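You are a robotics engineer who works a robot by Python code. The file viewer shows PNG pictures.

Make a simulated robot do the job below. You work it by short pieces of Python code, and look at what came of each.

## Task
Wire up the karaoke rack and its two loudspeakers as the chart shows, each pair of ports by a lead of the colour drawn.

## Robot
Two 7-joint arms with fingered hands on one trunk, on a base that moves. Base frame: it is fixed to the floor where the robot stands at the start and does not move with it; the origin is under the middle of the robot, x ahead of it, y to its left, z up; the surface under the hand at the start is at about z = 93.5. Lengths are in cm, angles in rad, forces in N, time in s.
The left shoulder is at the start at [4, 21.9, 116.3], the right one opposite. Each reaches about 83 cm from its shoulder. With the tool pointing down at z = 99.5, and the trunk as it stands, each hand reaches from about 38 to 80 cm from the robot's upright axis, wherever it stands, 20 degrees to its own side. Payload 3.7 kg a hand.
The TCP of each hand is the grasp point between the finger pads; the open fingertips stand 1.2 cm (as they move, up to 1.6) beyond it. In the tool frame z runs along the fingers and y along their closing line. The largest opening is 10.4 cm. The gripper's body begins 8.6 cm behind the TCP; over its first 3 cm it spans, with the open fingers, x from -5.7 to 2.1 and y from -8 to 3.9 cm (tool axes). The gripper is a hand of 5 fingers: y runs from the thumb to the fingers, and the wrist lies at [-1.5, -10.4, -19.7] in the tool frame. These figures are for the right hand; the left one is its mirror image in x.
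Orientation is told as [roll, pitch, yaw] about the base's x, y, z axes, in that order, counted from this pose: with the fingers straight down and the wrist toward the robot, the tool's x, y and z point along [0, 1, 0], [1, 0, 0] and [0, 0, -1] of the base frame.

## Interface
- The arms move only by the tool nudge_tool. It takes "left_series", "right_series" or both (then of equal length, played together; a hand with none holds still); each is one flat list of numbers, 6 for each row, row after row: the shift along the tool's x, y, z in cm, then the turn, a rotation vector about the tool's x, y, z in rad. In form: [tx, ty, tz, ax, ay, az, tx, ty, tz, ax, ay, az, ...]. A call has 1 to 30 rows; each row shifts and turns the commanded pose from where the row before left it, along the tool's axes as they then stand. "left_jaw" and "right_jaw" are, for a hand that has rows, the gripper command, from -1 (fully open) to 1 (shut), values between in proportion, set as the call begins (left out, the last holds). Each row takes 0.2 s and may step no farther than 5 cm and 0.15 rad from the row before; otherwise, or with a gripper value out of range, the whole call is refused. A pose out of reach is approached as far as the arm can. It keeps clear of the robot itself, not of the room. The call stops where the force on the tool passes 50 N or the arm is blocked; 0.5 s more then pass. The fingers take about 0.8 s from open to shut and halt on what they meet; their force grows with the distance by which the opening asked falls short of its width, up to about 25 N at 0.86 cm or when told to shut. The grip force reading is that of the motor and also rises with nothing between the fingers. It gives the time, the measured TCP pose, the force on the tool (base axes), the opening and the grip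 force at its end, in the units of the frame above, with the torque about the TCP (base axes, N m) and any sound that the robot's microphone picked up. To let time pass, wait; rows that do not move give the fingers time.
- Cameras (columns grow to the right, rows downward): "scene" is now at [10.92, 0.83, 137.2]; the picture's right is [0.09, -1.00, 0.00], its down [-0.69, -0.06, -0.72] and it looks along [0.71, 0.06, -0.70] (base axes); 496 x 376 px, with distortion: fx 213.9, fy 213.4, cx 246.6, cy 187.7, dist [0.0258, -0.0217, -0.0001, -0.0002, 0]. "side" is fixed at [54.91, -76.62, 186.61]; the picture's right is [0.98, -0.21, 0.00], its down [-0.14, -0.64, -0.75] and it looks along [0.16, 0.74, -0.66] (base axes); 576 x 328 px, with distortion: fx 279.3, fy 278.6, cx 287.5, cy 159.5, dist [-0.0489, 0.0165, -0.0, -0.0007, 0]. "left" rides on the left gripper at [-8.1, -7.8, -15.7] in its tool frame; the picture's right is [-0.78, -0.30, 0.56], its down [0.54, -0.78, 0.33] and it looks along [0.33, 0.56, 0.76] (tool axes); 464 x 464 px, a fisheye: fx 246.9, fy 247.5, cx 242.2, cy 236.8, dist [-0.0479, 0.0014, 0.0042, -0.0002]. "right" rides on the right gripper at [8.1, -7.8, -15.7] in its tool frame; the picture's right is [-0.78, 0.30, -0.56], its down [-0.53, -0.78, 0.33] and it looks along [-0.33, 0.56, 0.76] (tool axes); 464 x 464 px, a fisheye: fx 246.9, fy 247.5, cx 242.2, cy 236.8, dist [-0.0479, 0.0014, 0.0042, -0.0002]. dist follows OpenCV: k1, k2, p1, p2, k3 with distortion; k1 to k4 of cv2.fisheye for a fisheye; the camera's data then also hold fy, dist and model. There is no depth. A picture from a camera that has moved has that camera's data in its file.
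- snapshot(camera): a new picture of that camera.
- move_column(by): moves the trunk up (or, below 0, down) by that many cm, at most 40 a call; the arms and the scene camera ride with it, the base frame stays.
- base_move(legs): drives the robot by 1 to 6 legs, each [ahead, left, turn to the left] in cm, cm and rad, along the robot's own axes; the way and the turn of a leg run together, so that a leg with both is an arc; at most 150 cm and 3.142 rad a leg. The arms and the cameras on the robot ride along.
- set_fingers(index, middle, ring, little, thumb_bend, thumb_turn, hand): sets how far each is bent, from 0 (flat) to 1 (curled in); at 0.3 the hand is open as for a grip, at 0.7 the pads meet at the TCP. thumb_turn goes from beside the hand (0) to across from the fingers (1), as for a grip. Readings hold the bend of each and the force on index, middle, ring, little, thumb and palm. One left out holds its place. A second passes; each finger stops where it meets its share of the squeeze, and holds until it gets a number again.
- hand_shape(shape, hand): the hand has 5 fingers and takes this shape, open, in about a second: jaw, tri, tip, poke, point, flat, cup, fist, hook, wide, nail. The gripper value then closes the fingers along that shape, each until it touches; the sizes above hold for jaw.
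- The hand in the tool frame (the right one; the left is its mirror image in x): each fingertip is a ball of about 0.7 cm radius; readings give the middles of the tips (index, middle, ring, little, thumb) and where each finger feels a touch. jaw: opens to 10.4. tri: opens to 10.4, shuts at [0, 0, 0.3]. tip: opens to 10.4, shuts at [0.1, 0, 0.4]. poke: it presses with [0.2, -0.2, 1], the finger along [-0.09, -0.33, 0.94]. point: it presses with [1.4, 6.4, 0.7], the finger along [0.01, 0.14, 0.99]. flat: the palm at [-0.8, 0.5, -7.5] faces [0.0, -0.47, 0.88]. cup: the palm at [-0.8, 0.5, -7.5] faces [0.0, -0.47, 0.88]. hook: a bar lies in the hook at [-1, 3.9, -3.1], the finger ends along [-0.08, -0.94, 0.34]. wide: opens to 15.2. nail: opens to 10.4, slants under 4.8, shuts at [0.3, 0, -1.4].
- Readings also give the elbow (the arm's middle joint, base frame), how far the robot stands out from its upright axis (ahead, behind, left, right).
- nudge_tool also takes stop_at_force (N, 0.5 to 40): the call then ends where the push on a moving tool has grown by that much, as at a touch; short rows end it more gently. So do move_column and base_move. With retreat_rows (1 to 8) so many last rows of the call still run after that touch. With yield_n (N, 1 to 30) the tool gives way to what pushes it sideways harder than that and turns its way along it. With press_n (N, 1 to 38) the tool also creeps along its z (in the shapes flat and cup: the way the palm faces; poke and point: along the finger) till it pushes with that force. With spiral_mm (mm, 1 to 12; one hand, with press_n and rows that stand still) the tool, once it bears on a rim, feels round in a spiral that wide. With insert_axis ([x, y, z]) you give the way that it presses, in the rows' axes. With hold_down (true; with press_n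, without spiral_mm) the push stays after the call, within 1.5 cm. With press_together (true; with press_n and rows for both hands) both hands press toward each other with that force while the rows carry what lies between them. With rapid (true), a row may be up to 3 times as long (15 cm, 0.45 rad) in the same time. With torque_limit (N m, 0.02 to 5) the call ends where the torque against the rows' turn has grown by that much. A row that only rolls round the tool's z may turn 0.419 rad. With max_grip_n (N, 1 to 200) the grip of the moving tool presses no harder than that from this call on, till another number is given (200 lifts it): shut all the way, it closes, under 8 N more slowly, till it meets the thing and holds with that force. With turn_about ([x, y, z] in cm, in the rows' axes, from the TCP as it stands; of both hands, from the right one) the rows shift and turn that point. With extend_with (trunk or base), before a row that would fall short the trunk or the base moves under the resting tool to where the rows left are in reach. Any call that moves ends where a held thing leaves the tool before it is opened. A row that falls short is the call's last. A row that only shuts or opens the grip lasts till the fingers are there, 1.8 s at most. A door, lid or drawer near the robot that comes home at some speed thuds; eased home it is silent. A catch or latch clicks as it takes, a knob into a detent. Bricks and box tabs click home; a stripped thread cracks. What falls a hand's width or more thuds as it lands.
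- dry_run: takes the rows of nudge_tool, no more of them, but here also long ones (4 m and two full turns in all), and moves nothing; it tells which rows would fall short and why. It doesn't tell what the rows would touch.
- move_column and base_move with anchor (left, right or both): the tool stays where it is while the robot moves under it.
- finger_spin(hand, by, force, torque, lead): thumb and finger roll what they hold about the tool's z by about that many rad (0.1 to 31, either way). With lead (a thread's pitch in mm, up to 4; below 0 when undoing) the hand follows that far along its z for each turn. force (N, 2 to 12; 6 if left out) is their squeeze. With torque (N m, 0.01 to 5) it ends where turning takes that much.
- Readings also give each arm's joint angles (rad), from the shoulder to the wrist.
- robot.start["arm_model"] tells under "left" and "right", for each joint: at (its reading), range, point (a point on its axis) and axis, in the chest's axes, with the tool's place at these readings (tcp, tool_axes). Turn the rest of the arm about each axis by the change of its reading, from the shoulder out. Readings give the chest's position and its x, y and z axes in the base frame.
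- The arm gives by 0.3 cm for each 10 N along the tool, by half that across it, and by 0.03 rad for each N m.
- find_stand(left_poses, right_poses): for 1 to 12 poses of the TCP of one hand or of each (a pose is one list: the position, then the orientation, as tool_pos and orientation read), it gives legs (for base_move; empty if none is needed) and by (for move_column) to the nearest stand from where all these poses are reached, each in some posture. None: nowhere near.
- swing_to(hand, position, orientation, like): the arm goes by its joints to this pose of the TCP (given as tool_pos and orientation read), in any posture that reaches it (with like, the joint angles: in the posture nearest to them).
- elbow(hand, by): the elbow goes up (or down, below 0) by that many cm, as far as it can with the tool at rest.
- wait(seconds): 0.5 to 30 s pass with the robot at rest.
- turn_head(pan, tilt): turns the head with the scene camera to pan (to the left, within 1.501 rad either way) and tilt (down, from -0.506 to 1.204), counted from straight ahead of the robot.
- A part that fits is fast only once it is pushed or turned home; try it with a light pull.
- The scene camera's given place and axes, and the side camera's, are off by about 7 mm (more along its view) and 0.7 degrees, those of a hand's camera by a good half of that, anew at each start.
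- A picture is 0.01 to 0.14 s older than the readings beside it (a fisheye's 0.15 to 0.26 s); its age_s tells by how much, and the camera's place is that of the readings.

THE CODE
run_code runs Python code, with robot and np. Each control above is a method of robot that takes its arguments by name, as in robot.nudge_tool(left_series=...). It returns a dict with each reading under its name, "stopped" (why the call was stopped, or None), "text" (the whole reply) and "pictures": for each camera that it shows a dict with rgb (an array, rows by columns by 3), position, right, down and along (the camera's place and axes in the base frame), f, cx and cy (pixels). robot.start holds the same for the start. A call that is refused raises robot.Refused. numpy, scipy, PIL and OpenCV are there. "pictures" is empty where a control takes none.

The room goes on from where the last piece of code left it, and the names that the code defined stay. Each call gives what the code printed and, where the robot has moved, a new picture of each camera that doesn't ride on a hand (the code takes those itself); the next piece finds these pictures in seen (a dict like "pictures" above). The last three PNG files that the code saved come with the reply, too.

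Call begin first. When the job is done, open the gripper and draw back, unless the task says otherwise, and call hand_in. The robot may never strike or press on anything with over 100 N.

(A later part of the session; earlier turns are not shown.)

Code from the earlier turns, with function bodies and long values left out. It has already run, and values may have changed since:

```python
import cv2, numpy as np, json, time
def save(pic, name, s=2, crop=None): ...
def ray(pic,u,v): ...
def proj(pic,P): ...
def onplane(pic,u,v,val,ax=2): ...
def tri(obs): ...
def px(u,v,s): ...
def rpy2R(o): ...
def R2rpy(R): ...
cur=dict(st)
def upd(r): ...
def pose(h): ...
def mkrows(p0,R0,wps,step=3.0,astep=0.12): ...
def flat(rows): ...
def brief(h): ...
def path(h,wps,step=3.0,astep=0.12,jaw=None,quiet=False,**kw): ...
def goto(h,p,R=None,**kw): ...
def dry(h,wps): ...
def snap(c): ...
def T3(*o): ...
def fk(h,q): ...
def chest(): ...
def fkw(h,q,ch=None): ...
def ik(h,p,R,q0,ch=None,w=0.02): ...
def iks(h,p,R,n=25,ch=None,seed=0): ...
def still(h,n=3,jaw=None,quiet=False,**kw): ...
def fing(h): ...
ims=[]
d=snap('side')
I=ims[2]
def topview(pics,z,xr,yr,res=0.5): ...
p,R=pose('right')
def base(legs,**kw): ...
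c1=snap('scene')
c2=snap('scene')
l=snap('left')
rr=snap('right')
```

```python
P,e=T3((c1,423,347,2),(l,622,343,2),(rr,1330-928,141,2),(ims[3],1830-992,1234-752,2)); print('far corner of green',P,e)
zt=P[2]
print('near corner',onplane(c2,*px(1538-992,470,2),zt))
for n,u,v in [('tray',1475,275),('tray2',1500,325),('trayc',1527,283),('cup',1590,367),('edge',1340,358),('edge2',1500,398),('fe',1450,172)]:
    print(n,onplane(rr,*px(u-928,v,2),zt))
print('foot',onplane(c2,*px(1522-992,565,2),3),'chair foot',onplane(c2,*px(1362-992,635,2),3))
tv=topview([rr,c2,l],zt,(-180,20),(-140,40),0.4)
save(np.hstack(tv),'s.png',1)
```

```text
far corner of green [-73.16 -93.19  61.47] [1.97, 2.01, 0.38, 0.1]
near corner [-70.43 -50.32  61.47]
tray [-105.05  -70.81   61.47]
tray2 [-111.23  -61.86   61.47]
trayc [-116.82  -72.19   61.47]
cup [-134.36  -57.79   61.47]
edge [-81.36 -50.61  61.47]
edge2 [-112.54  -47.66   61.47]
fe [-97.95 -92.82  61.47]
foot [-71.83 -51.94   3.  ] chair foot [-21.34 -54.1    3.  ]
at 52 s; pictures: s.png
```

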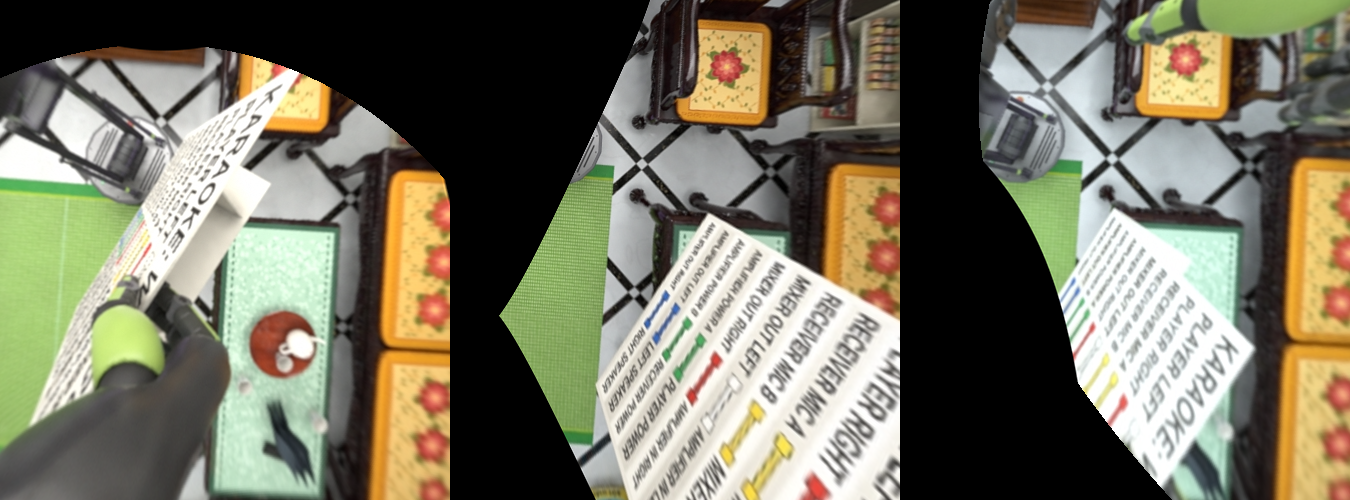

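```python
def base_to(x,y,th,**kw):
    x0,y0,t0=cur['robot x, y, heading']
    dx,dy=x-x0,y-y0; c,s=np.cos(t0),np.sin(t0)
    legs=[]
    if np.hypot(dx,dy)>0.3: legs.append([float(c*dx+s*dy),float(-s*dx+c*dy),0.])
    dt=(th-t0+np.pi)%(2*np.pi)-np.pi
    if abs(dt)>0.006: legs.append([0.,0.,float(dt)])
    if legs: return base(legs,**kw)
print('base front',onplane(c2,*px(1490-992,698,2),25),onplane(c2,*px(1490-992,698,2),10),cur['robot x, y, heading'])
base_to(-53,-17,-1.9); brief('right')
c3=snap('scene'); l2=snap('left'); rr2=snap('right')
save(np.hstack([l2['rgb'],rr2['rgb']]),'l.png',2)
```

```text
base front [-46.45 -23.08  25.  ] [-47.53 -24.83  10.  ] [-34.33, -0.13, -2.007]
base [-52.97, -16.34, -1.899] None [54.5, 30.6, 50.3, 45.4]
right p [-88.04 -53.94 125.82] o [-0.001, 0.521, -1.96] F [-0.1, 1.0, -2.8] w 0.02 g 24.6 el [-100.0, -27.58, 136.0] stop None
at 55 s; pictures: scene, side, l.png
```

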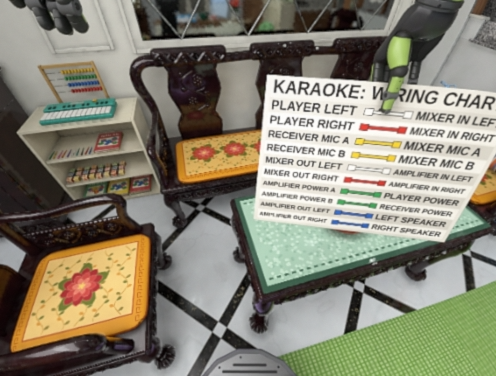

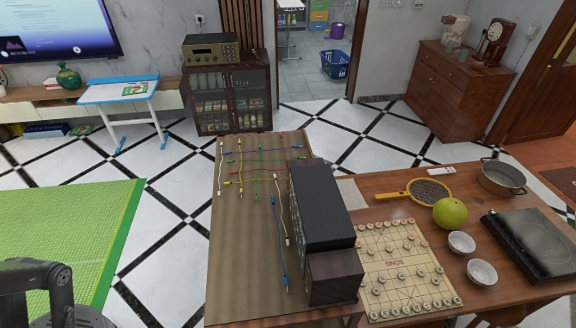

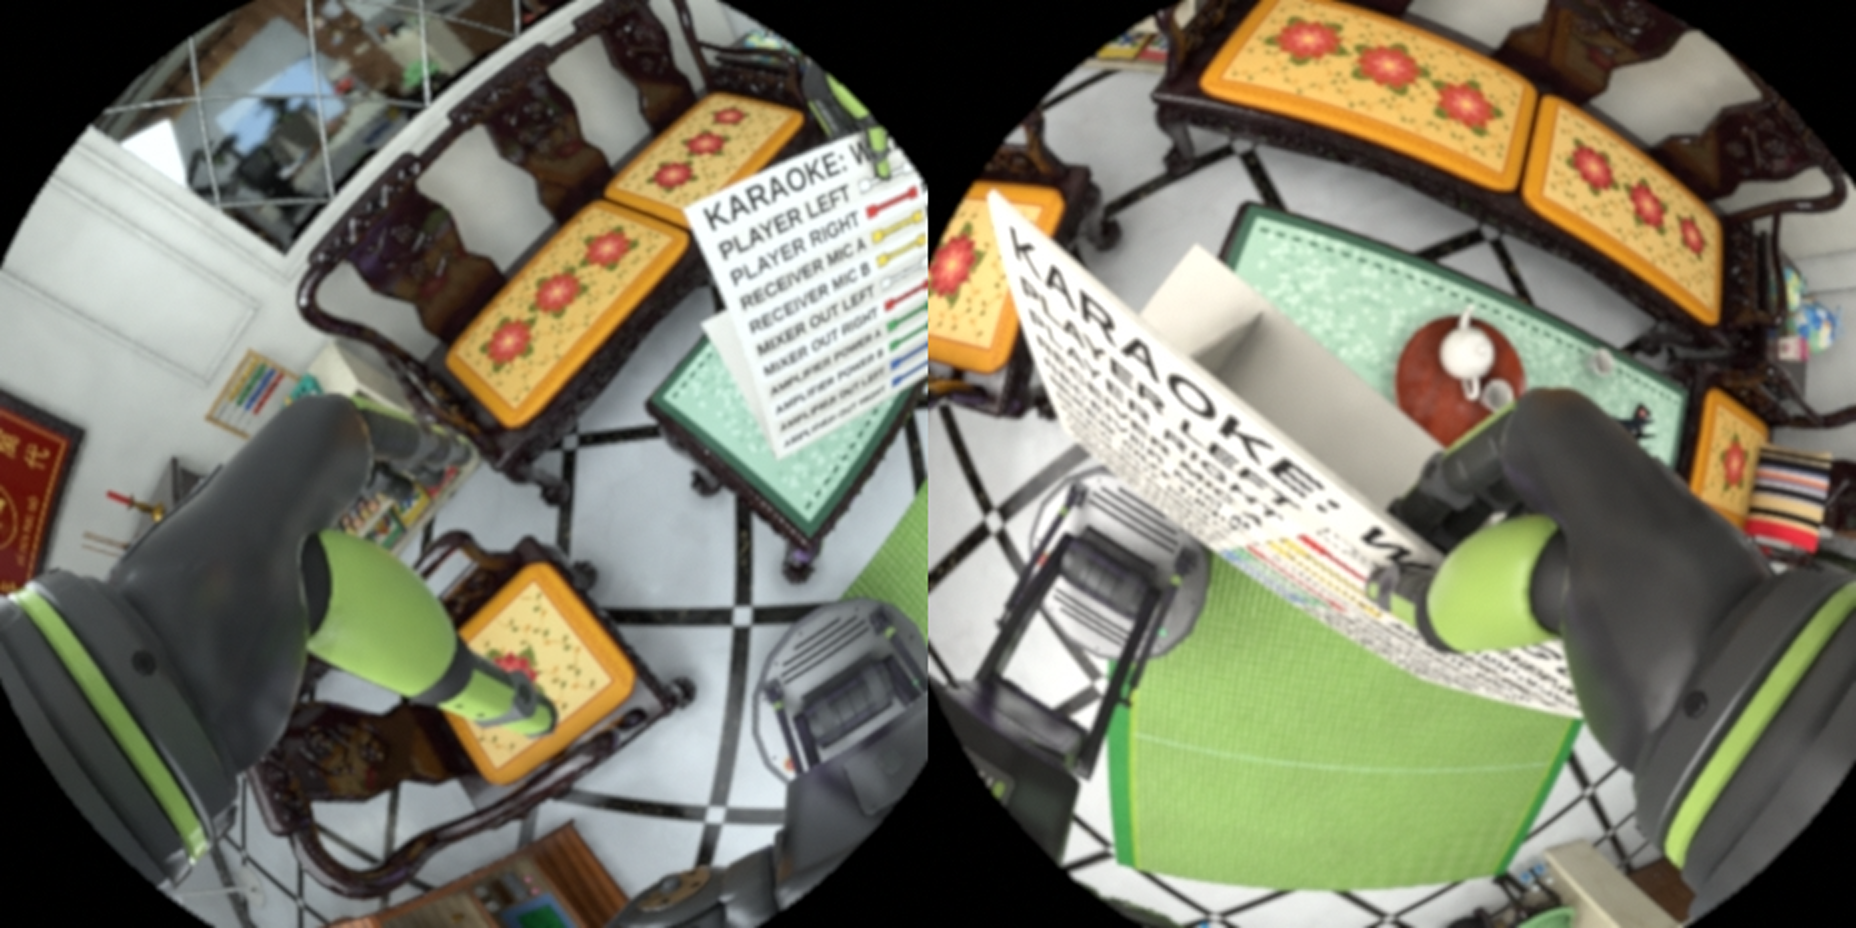

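```python
P,e=T3((l,622,343,2),(rr,1330-928,141,2),(l2,662,403,2),(rr2,1256-928,211,2),(c3,238,201,1)); print('far corner of green',P,e)
P2,e=T3((c2,1538-992,470,2),(l2,812,526,2),(c3,268,287,1)); print('near corner of green',P2,e)
P3,e=T3((rr,1527-928,283,2),(rr2,1461-928,382,2)); print('tray',P3,e)
zt=P[2]
print('tray edge',onplane(rr2,*px(1397-928,375,2),zt),onplane(rr2,*px(1410-928,420,2),zt),onplane(rr2,*px(1440-928,445,2),zt))
Rg=rpy2R((0,0.52,-2.22))
r=dry('right',[((-81,-67,120),Rg)])
```

```text
far corner of green [-73.31 -95.84  58.42] [1.1, 0.15, 0.42, 0.82, 1.71]
near corner of green [-72.22 -52.2   57.94] [0.34, 0.68, 0.99]
tray [-119.07  -74.09   57.31] [0.33, 0.33]
tray edge [-105.65  -72.2    58.42] [-109.82  -64.74   58.42] [-116.61  -61.47   58.42]
every row is in reach
right fingertips at the last pose, as now bent (base frame): [[-80.7, -67.5, 119.1], [-82.1, -66.4, 119.4], [-83.4, -65.5, 119.6], [-85.1, -65.2, 120.7], [-80.6, -66.4, 119.8]]
at 55 s; pictures: scene, side
```

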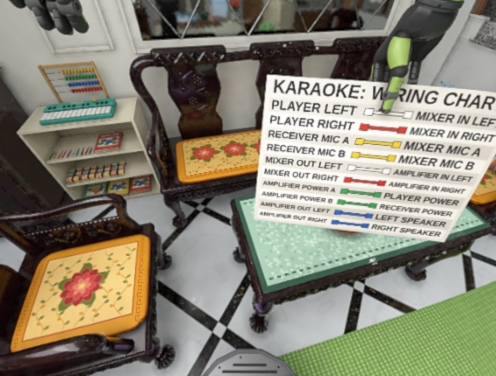

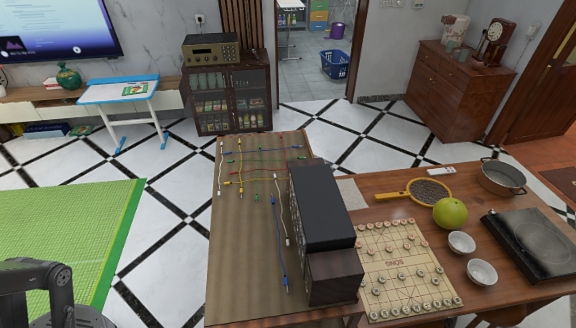

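```python
goto('right',(-83.5,-70,116),Rg,step=1.0,astep=0.03)
r=upd(robot.move_column(by=-24)); brief('right'); print(cur['chest position'],cur['stands out'])
goto('right',(-84,-70.5,87),Rg,step=0.6); fing('right')
l3=snap('left'); rr3=snap('right')
save(np.hstack([l3['rgb'],rr3['rgb']]),'l.png',2)
```

```text
right p [-83.41 -69.92 115.89] o [0.001, 0.523, -2.22] F [-0.1, 0.6, -3.9] w 0.02 g 25.6 el [-89.2, -39.71, 131.58] stop None
right p [-83.46 -69.93  91.93] o [0.002, 0.522, -2.22] F [-0.1, 0.1, -2.6] w 0.02 g 25.4 el [-88.68, -39.83, 108.04] stop None
[-51.94, -17.37, 97.75] [67.9, 43.2, 50.2, 31.4]
right p [-83.93 -70.39  86.77] o [0.002, 0.522, -2.22] F [0.2, 0.0, -3.1] w 0.02 g 24.9 el [-90.32, -40.17, 105.28] stop None
  ff [16.3, 3.7, 2.4, 0.0, 21.5, 0.1] tips [[0.62, 0.61, 0.27], [-1.12, 0.5, 0.23], [-2.69, 0.31, 0.03], [-4.22, 0.49, -1.25], [0.03, -0.62, 0.33]] bend [0.71, 0.71, 0.71, 0.71, 0.72, 1.0] T [-0.07, 0.02, 0.0]
at 66 s; pictures: scene, side, l.png
```

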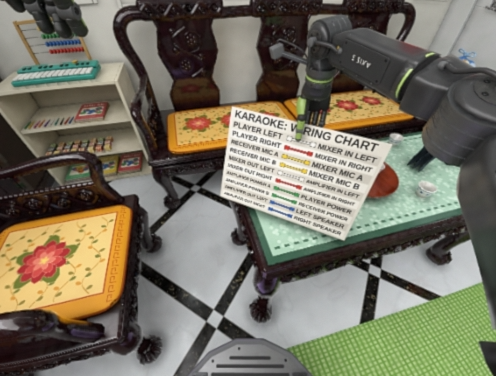

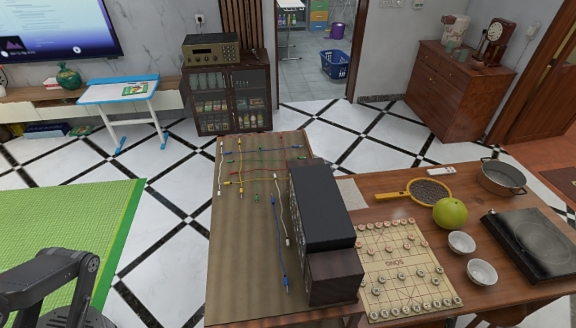

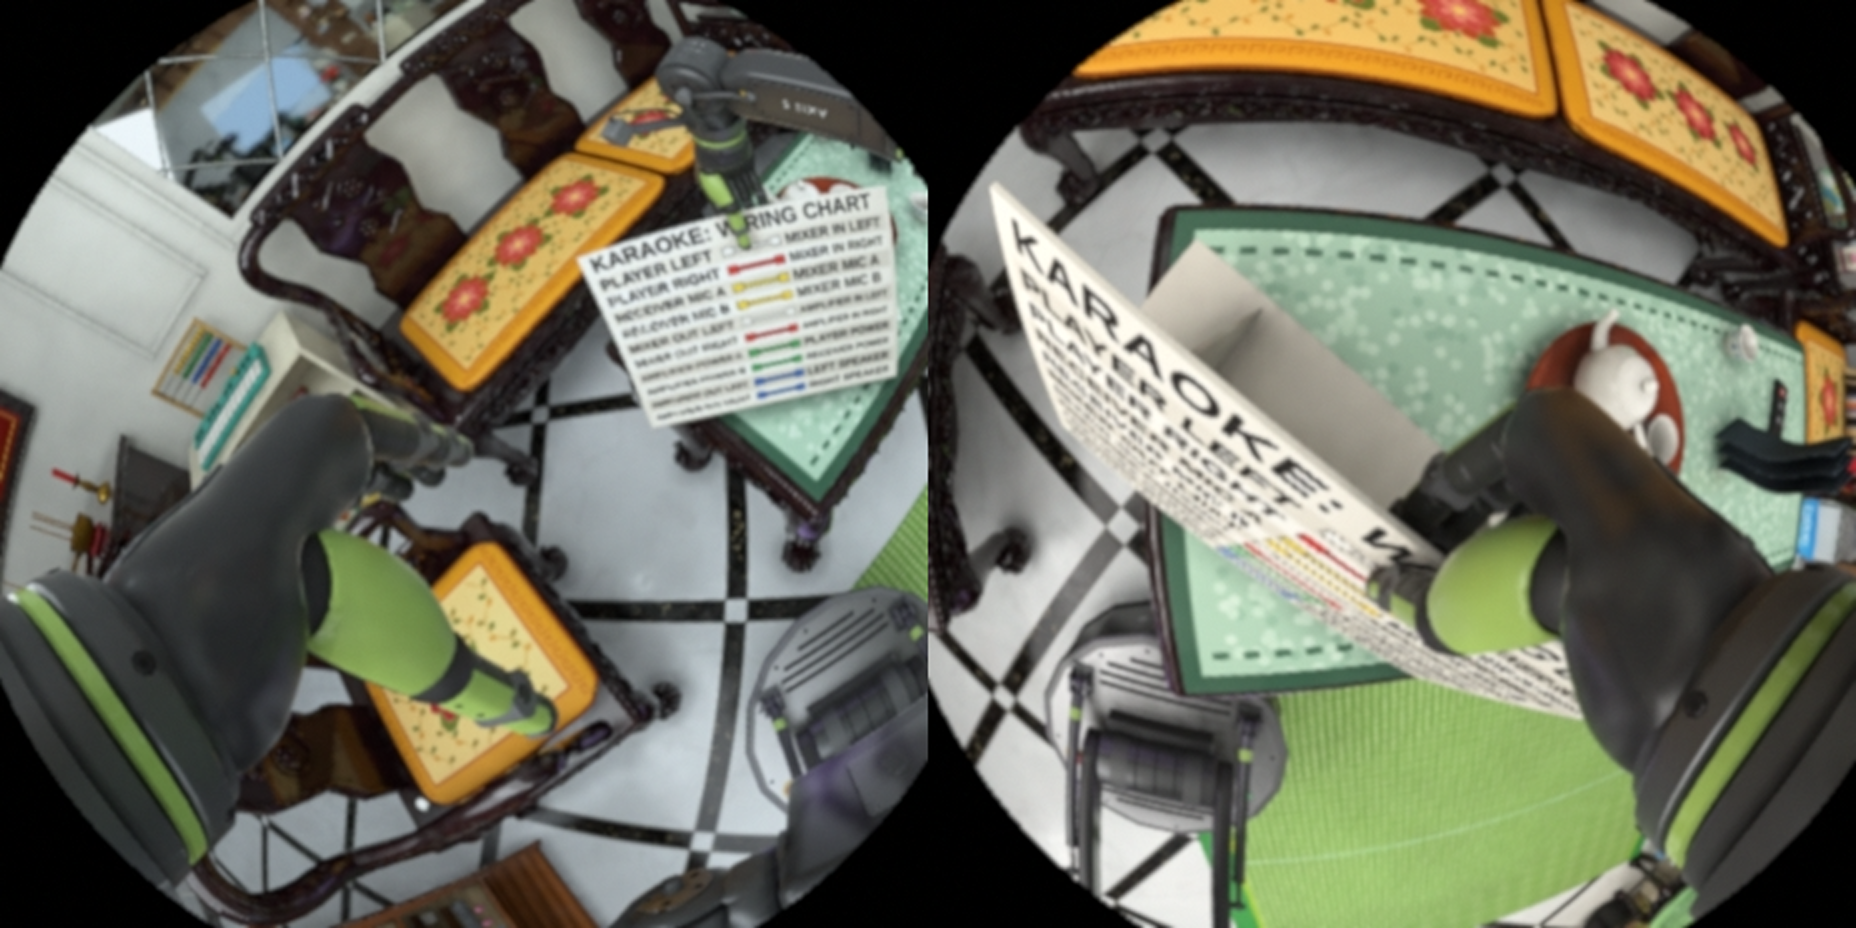

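```python
p,R=pose('right')
r=goto('right',(p[0],p[1],78.5),R,step=0.3,stop_at_force=2.0); fing('right')
r=upd(robot.wait(seconds=1)); print(r['right_mean force'],r['right_torque'])
l3=snap('left'); rr3=snap('right')
save(np.hstack([l3['rgb'],rr3['rgb']]),'l.png',2)
```

```text
right p [-83.96 -70.22  85.05] o [0.0, 0.522, -2.22] F [0.5, 0.4, -2.4] w 0.02 g 25.4 el [-90.63, -40.1, 104.82] stop stopped in row 8 (right hand): the force on the tool changed by as much as was asked; the commanded pose now lies on the row's line, as far along as the tool got
  ff [16.7, 2.9, 2.4, 0.1, 21.2, 0.0] tips [[0.62, 0.61, 0.27], [-0.93, 0.57, 0.24], [-2.76, 0.4, 0.0], [-4.22, 0.49, -1.25], [0.03, -0.62, 0.33]] bend [0.7, 0.71, 0.71, 0.71, 0.72, 1.0] T [-0.01, 0.07, 0.0]
[-0.02, -0.04, -2.76] [-0.02, 0.03, -0.02]
at 69 s; pictures: scene, side, l.png
```

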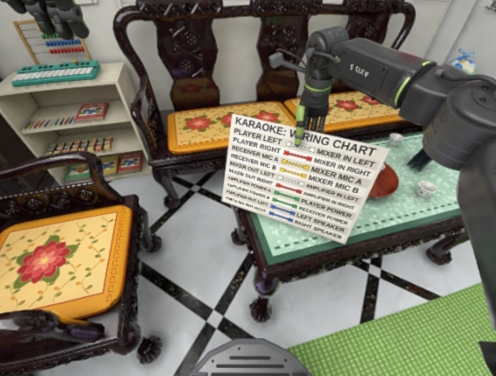

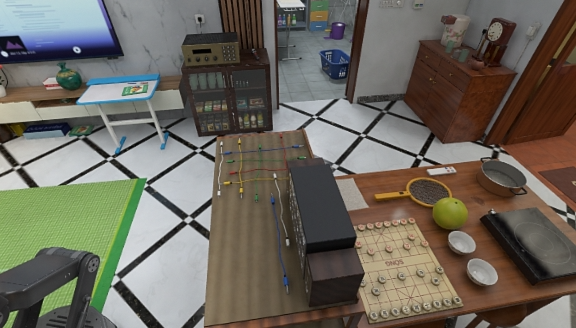

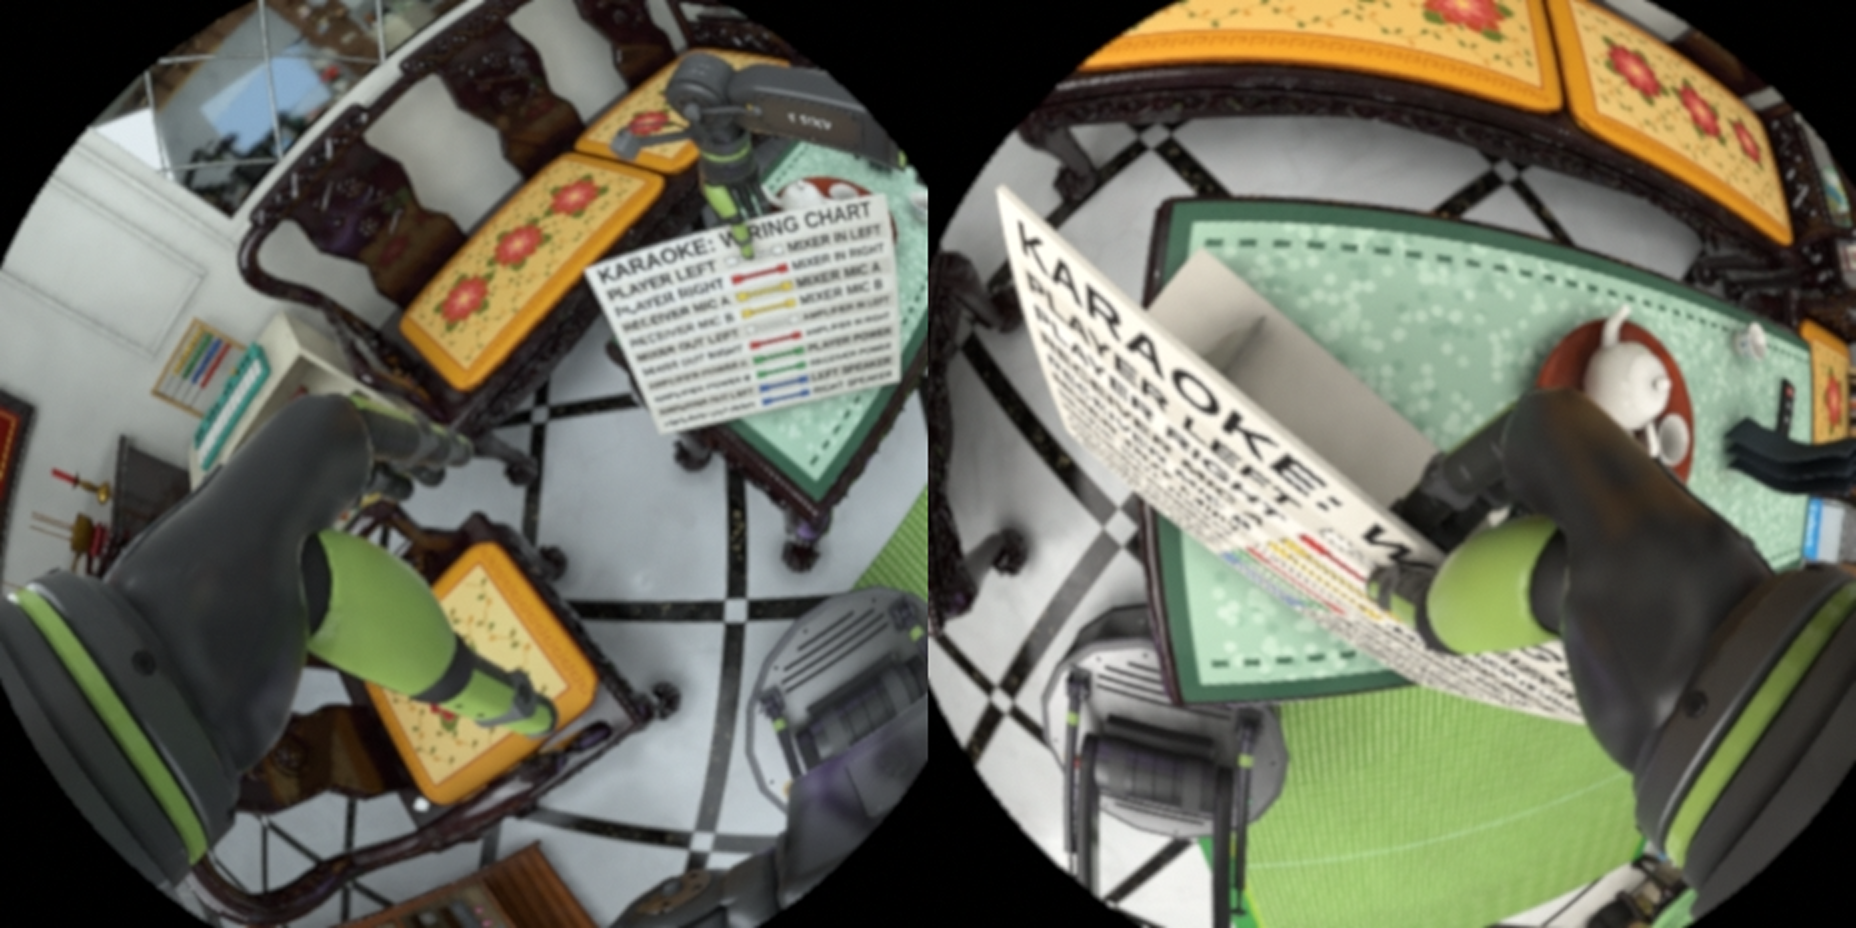

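```python
def meanF(h,s=0.8):
    r=upd(robot.wait(seconds=s)); return np.array(r[h+'_mean force'])
for i in range(12):
    p,R=pose('right')
    goto('right',p+[0,0,-0.4],Rg,step=0.2,stop_at_force=4,quiet=True)
    F=meanF('right'); print(pose('right')[0],F,cur['right_torque'])
    if F[2]>-1.2: break
l3=snap('left'); rr3=snap('right')
save(np.hstack([l3['rgb'],rr3['rgb']]),'l.png',2)
```

```text
[-83.97 -70.27  84.72] [-0.4  -0.45 -1.93] [0.01, 0.0, 0.01]
[-84.06 -70.43  84.32] [-0.39 -0.14 -1.29] [0.0, -0.03, 0.01]
[-84.13 -70.2   84.02] [-0.85 -0.51 -0.14] [0.0, -0.06, 0.0]
at 74 s; pictures: scene, side, l.png
```

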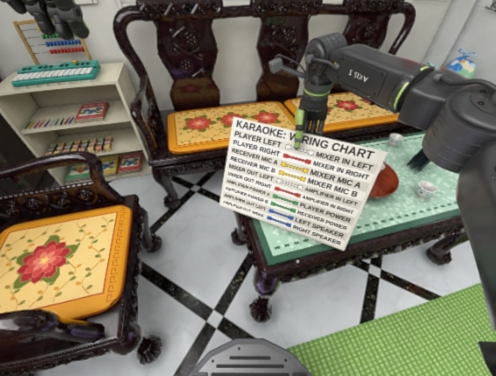

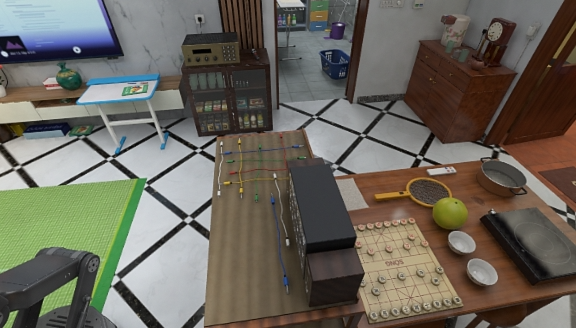

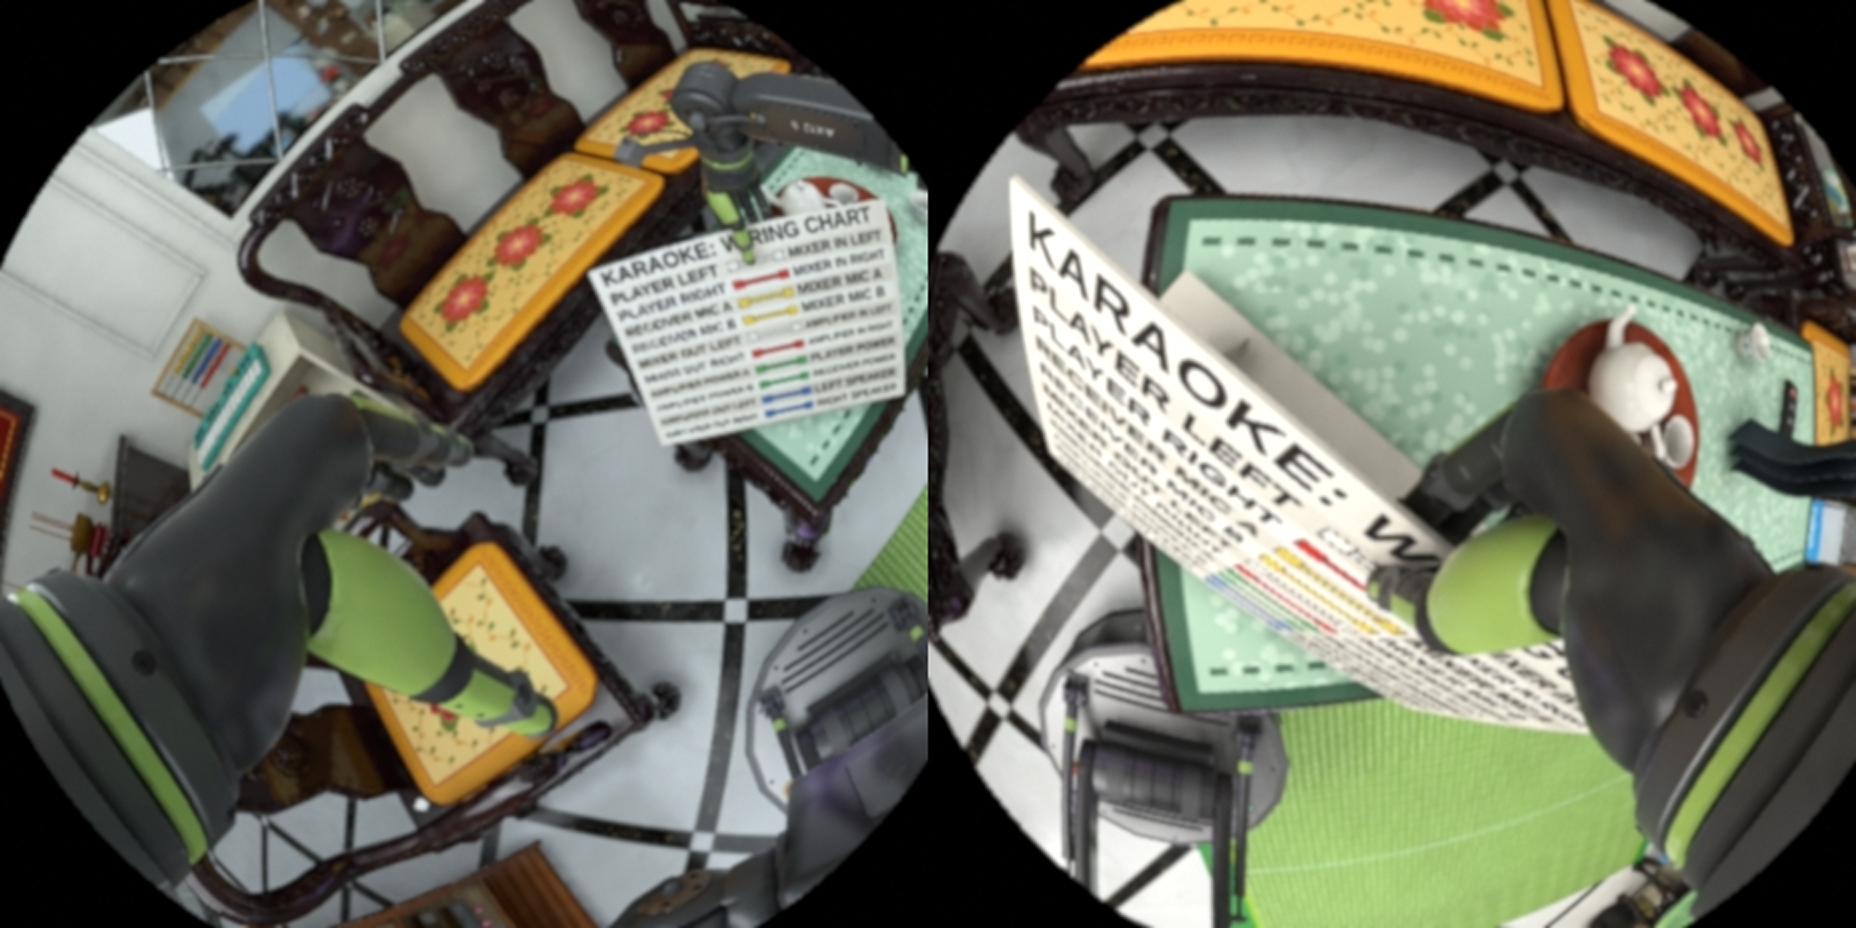

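```python
CH_park=pose('right'); CH_park_base=list(cur['robot x, y, heading'])
still('right',4,jaw=1,max_grip_n=3); print(meanF('right'))
still('right',5,jaw=0.8); print(meanF('right')); fing('right')
a1=snap('right')
still('right',5,jaw=0.4); print(meanF('right')); fing('right')
l3=snap('left'); rr3=snap('right')
save(np.hstack([l3['rgb'],rr3['rgb']]),'l.png',2)
```

```text
right p [-84.11 -70.19  83.98] o [0.0, 0.514, -2.22] F [-1.2, 0.2, -0.7] w 0.05 g 3.6 el [-90.93, -40.27, 104.24] stop None
[-0.44 -0.09 -1.34]
right p [-84.1  -70.26  83.97] o [0.0, 0.514, -2.22] F [-0.3, 0.0, -1.1] w 0.93 g 0.0 el [-90.71, -40.31, 104.12] stop None
[-0.8  -0.32 -0.67]
  ff [0.0, 0.8, 0.1, 0.0, 0.0, 0.0] tips [[0.61, 1.25, 0.41], [-1.14, 1.08, 0.36], [-2.77, 1.11, 0.08], [-4.17, 1.3, -1.36], [0.11, -1.25, 0.39]] bend [0.66, 0.68, 0.67, 0.68, 0.67, 1.0] T [-0.01, 0.01, 0.03]
right p [-84.09 -70.25  83.98] o [0.002, 0.514, -2.22] F [0.0, -0.2, 0.3] w 3.02 g 0.1 el [-90.71, -40.31, 104.12] stop None
[ 0.01 -0.14  0.18]
  ff [0.0, 0.0, 0.0, 0.0, 0.0, 0.0] tips [[0.57, 2.29, 0.41], [-1.08, 2.3, 0.4], [-2.76, 2.35, -0.03], [-4.22, 2.45, -1.33], [0.0, -2.38, 0.34]] bend [0.58, 0.57, 0.58, 0.59, 0.59, 1.0] T [0.04, -0.01, 0.03]
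at 81 s; pictures: scene, side, l.png
```

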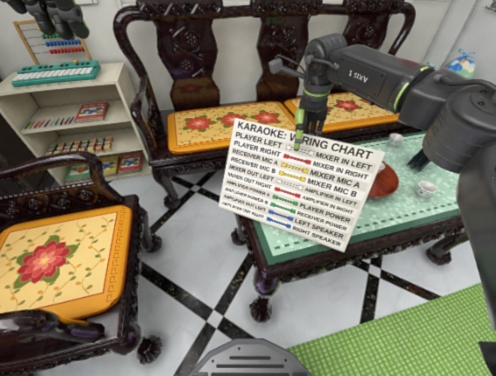

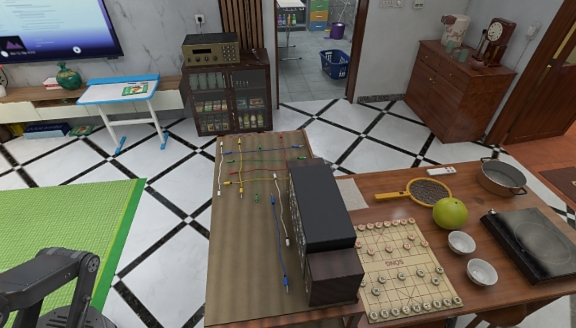

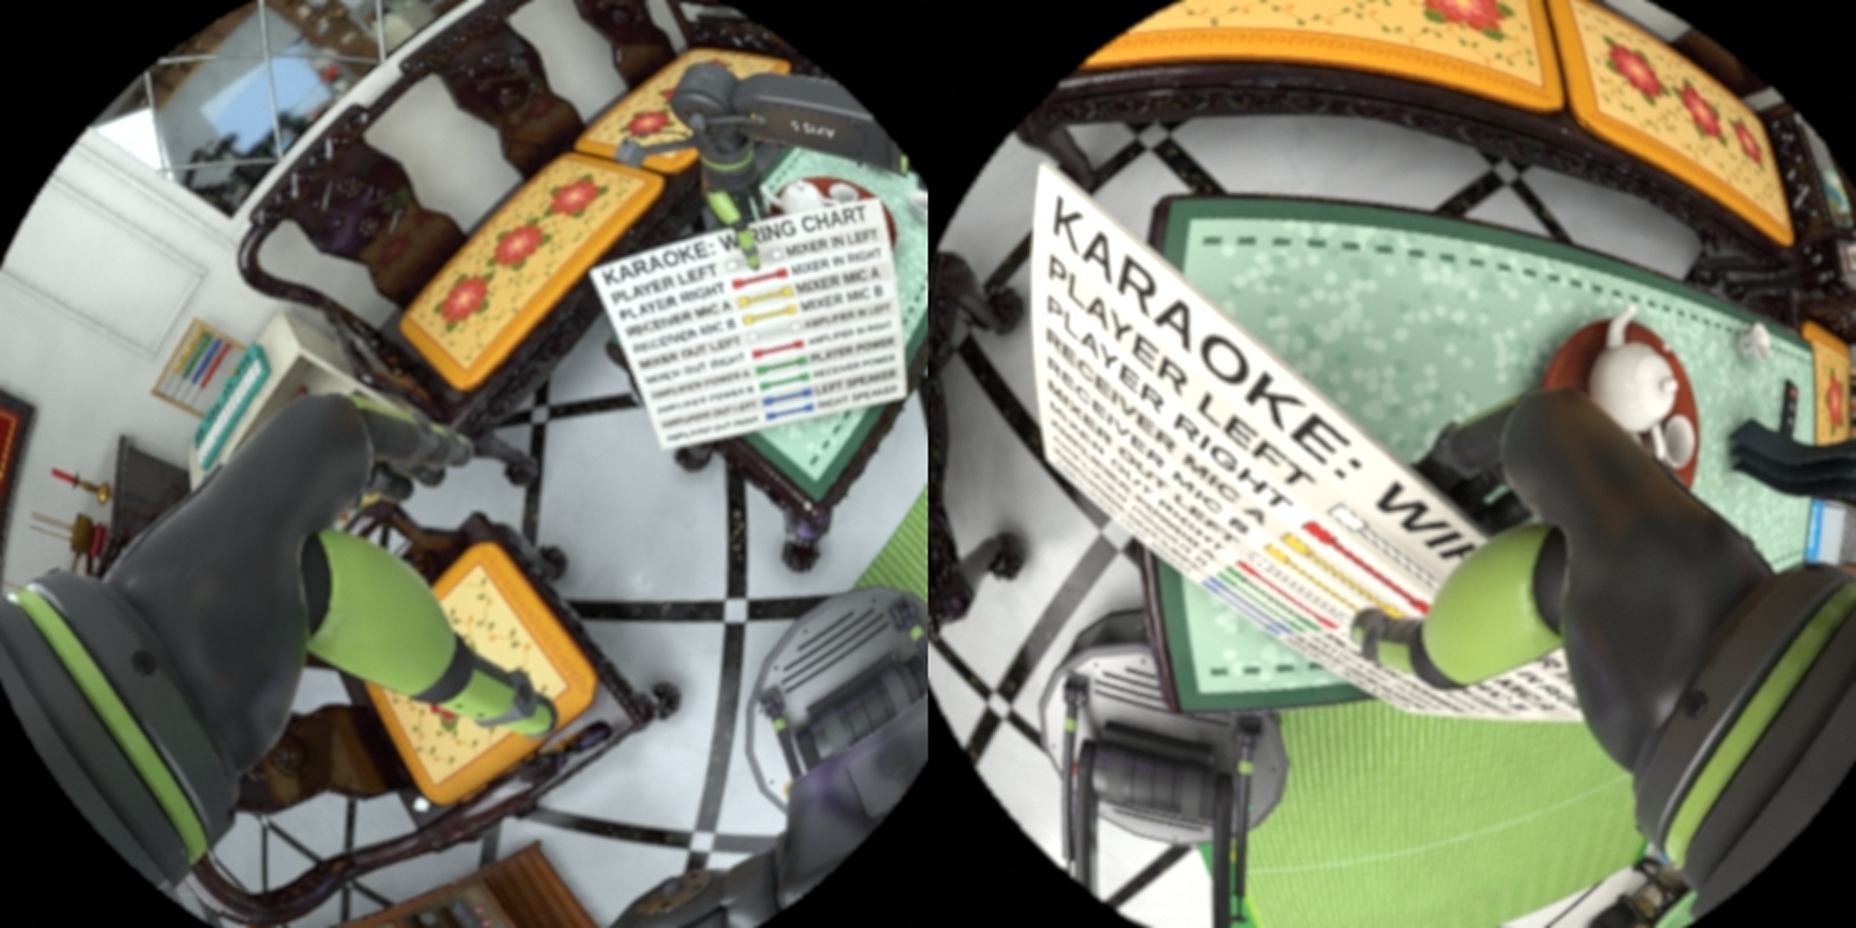

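```python
still('right',5,jaw=-1); print(meanF('right'))
p,R=pose('right')
goto('right',p-R[:,2]*9,R,step=1.0,stop_at_force=3)
upd(robot.wait(seconds=2))
l4=snap('left'); rr4=snap('right'); c4=snap('scene')
save(np.hstack([l4['rgb'],rr4['rgb']]),'l.png',2); save(c4,'s.png',3)
```

```text
right p [-84.09 -70.25  83.98] o [0.002, 0.514, -2.22] F [0.7, 0.6, -0.1] w 9.83 g 0.0 el [-90.71, -40.31, 104.12] stop None
[ 0.05 -0.17  0.31]
right p [-85.64 -72.29  88.5 ] o [-0.011, 0.521, -2.227] F [-0.5, 0.3, -0.3] w 9.83 g 0.1 el [-80.51, -44.13, 103.97] stop None
at 92 s; pictures: scene, side, l.png, s.png
```

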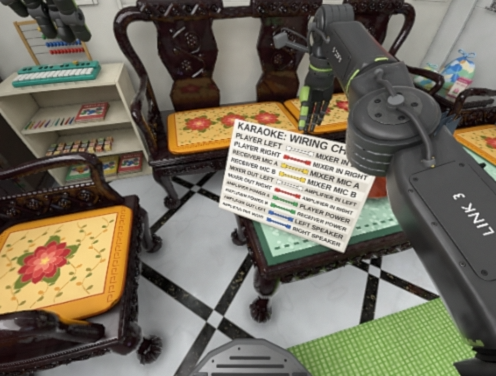

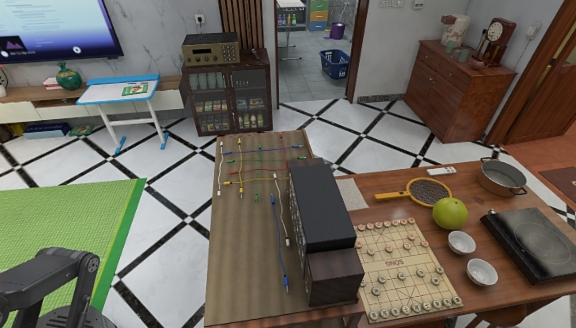

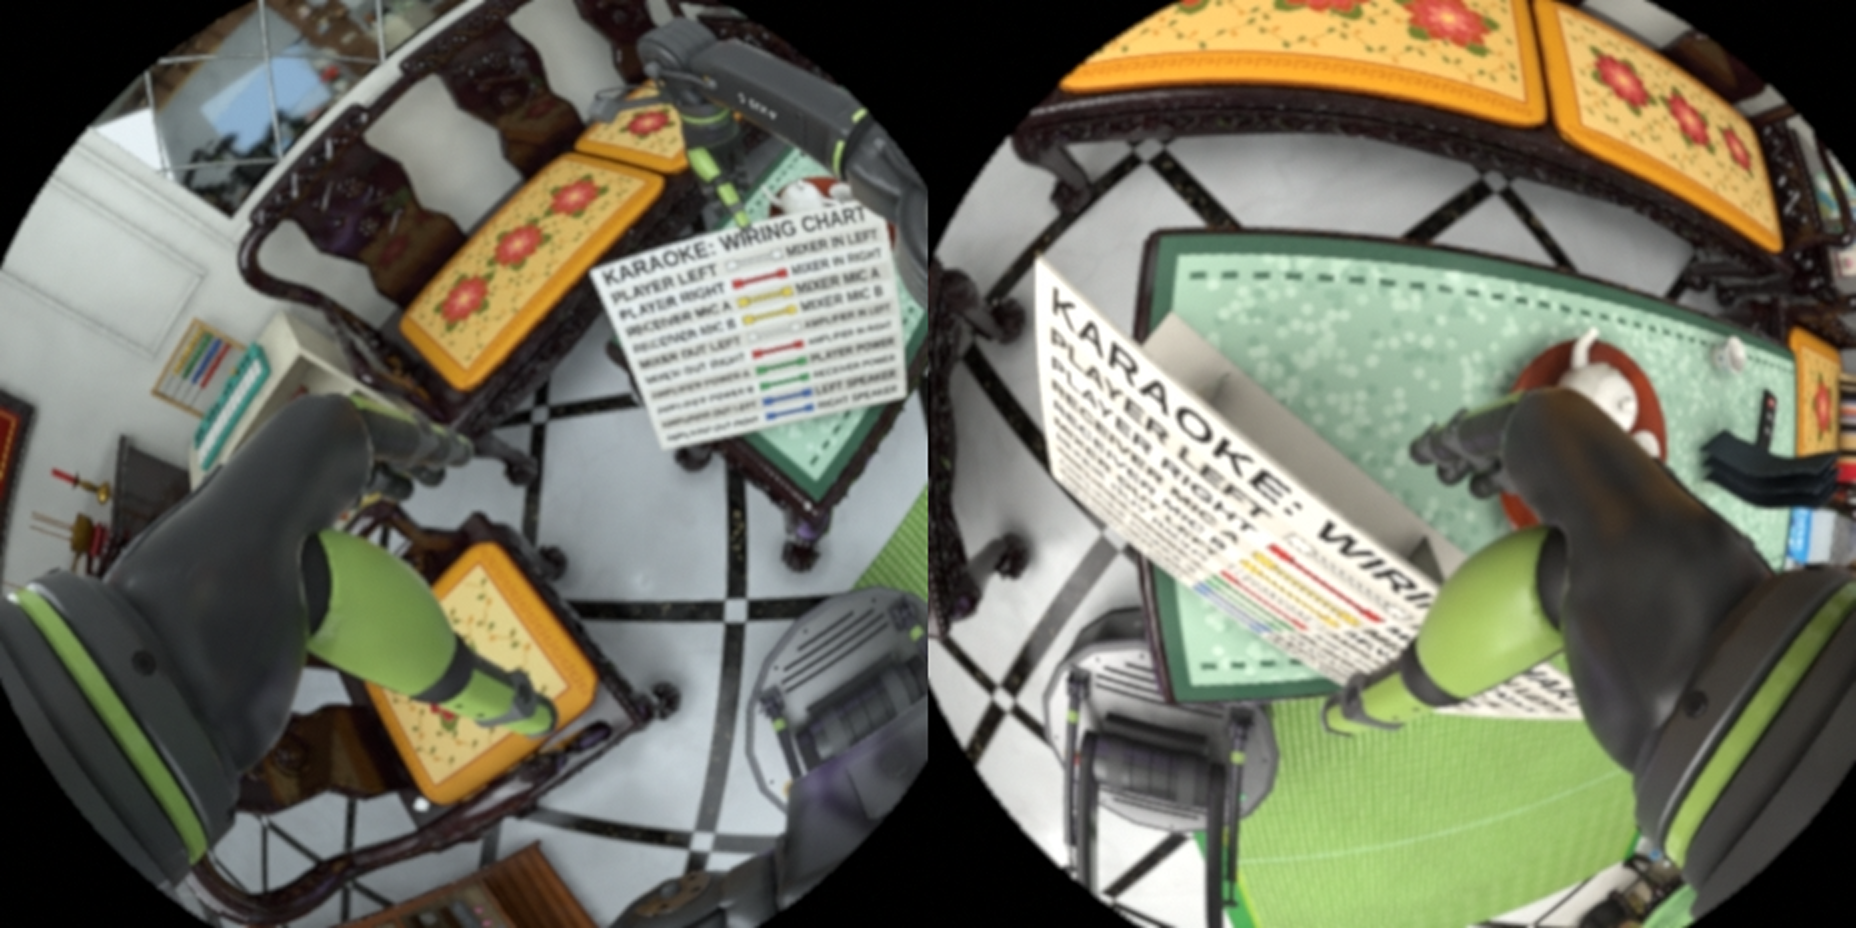

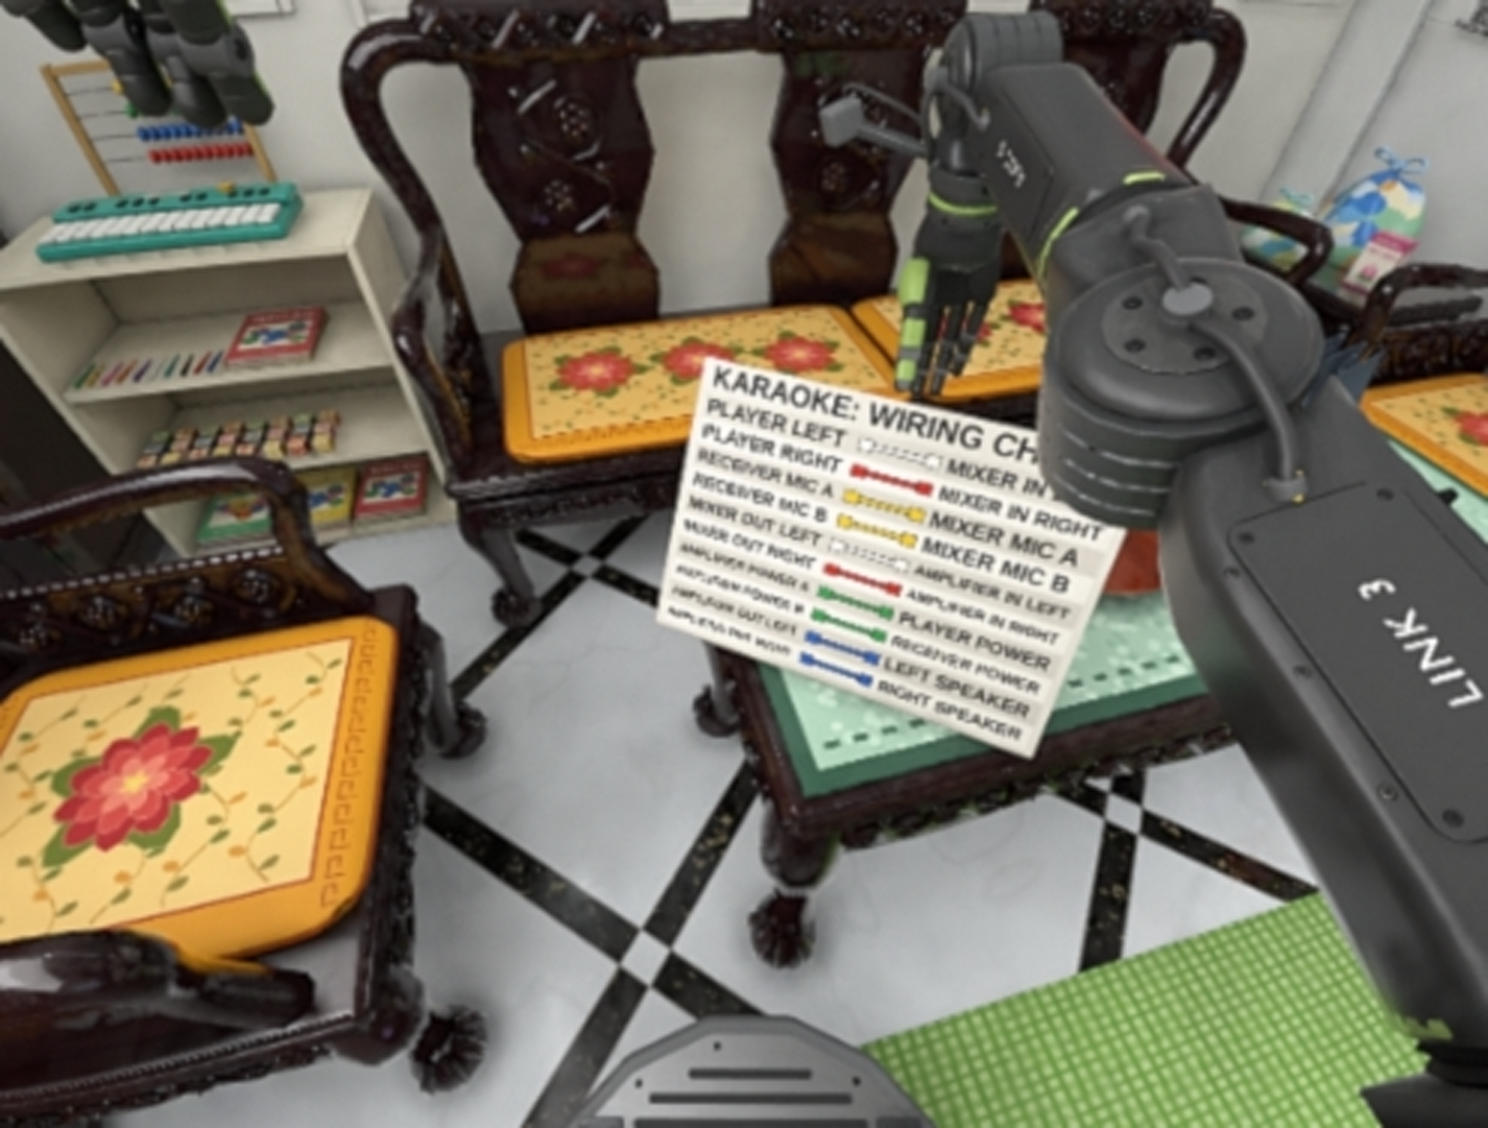

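```python
print('TL',T3((l4,590,268,2),(rr4,1037-928,256,2),(rr3,1040-928,161,2),(c4,706,358,3)))
print('BL',T3((l4,664,449,2),(rr4,1053-928,475,2),(rr3,1047-928,458,2),(c4,655,622,3)))
print('BR',T3((l4,907,398,2),(c4,1032,758,3)))
print('TR',T3((l3,882,198,2),(c4,1032,758,3)))
r=upd(robot.move_column(by=22)); brief('right'); print(cur['chest position'])
l5=snap('left'); rr5=snap('right'); c5=snap('scene')
save(np.hstack([l5['rgb'],rr5['rgb']]),'l.png',2); save(c5,'s.png',3)
```

```text
TL (array([-70.86, -85.67,  87.25]), [0.59, 0.31, 0.23, 0.98])
BL (array([-60.81, -74.78,  61.53]), [0.22, 0.45, 0.28, 0.95])
BR (array([-92.18, -46.7 ,  60.6 ]), [0.42, 0.42])
TR (array([-49.55, -33.34, 128.49]), [8.63, 8.63])
right p [-85.65 -72.32 110.56] o [-0.007, 0.528, -2.225] F [0.5, 0.1, 1.1] w 9.83 g 0.0 el [-80.68, -43.95, 125.71] stop None
[-51.44, -17.66, 119.84]
at 95 s; pictures: scene, side, l.png, s.png
```

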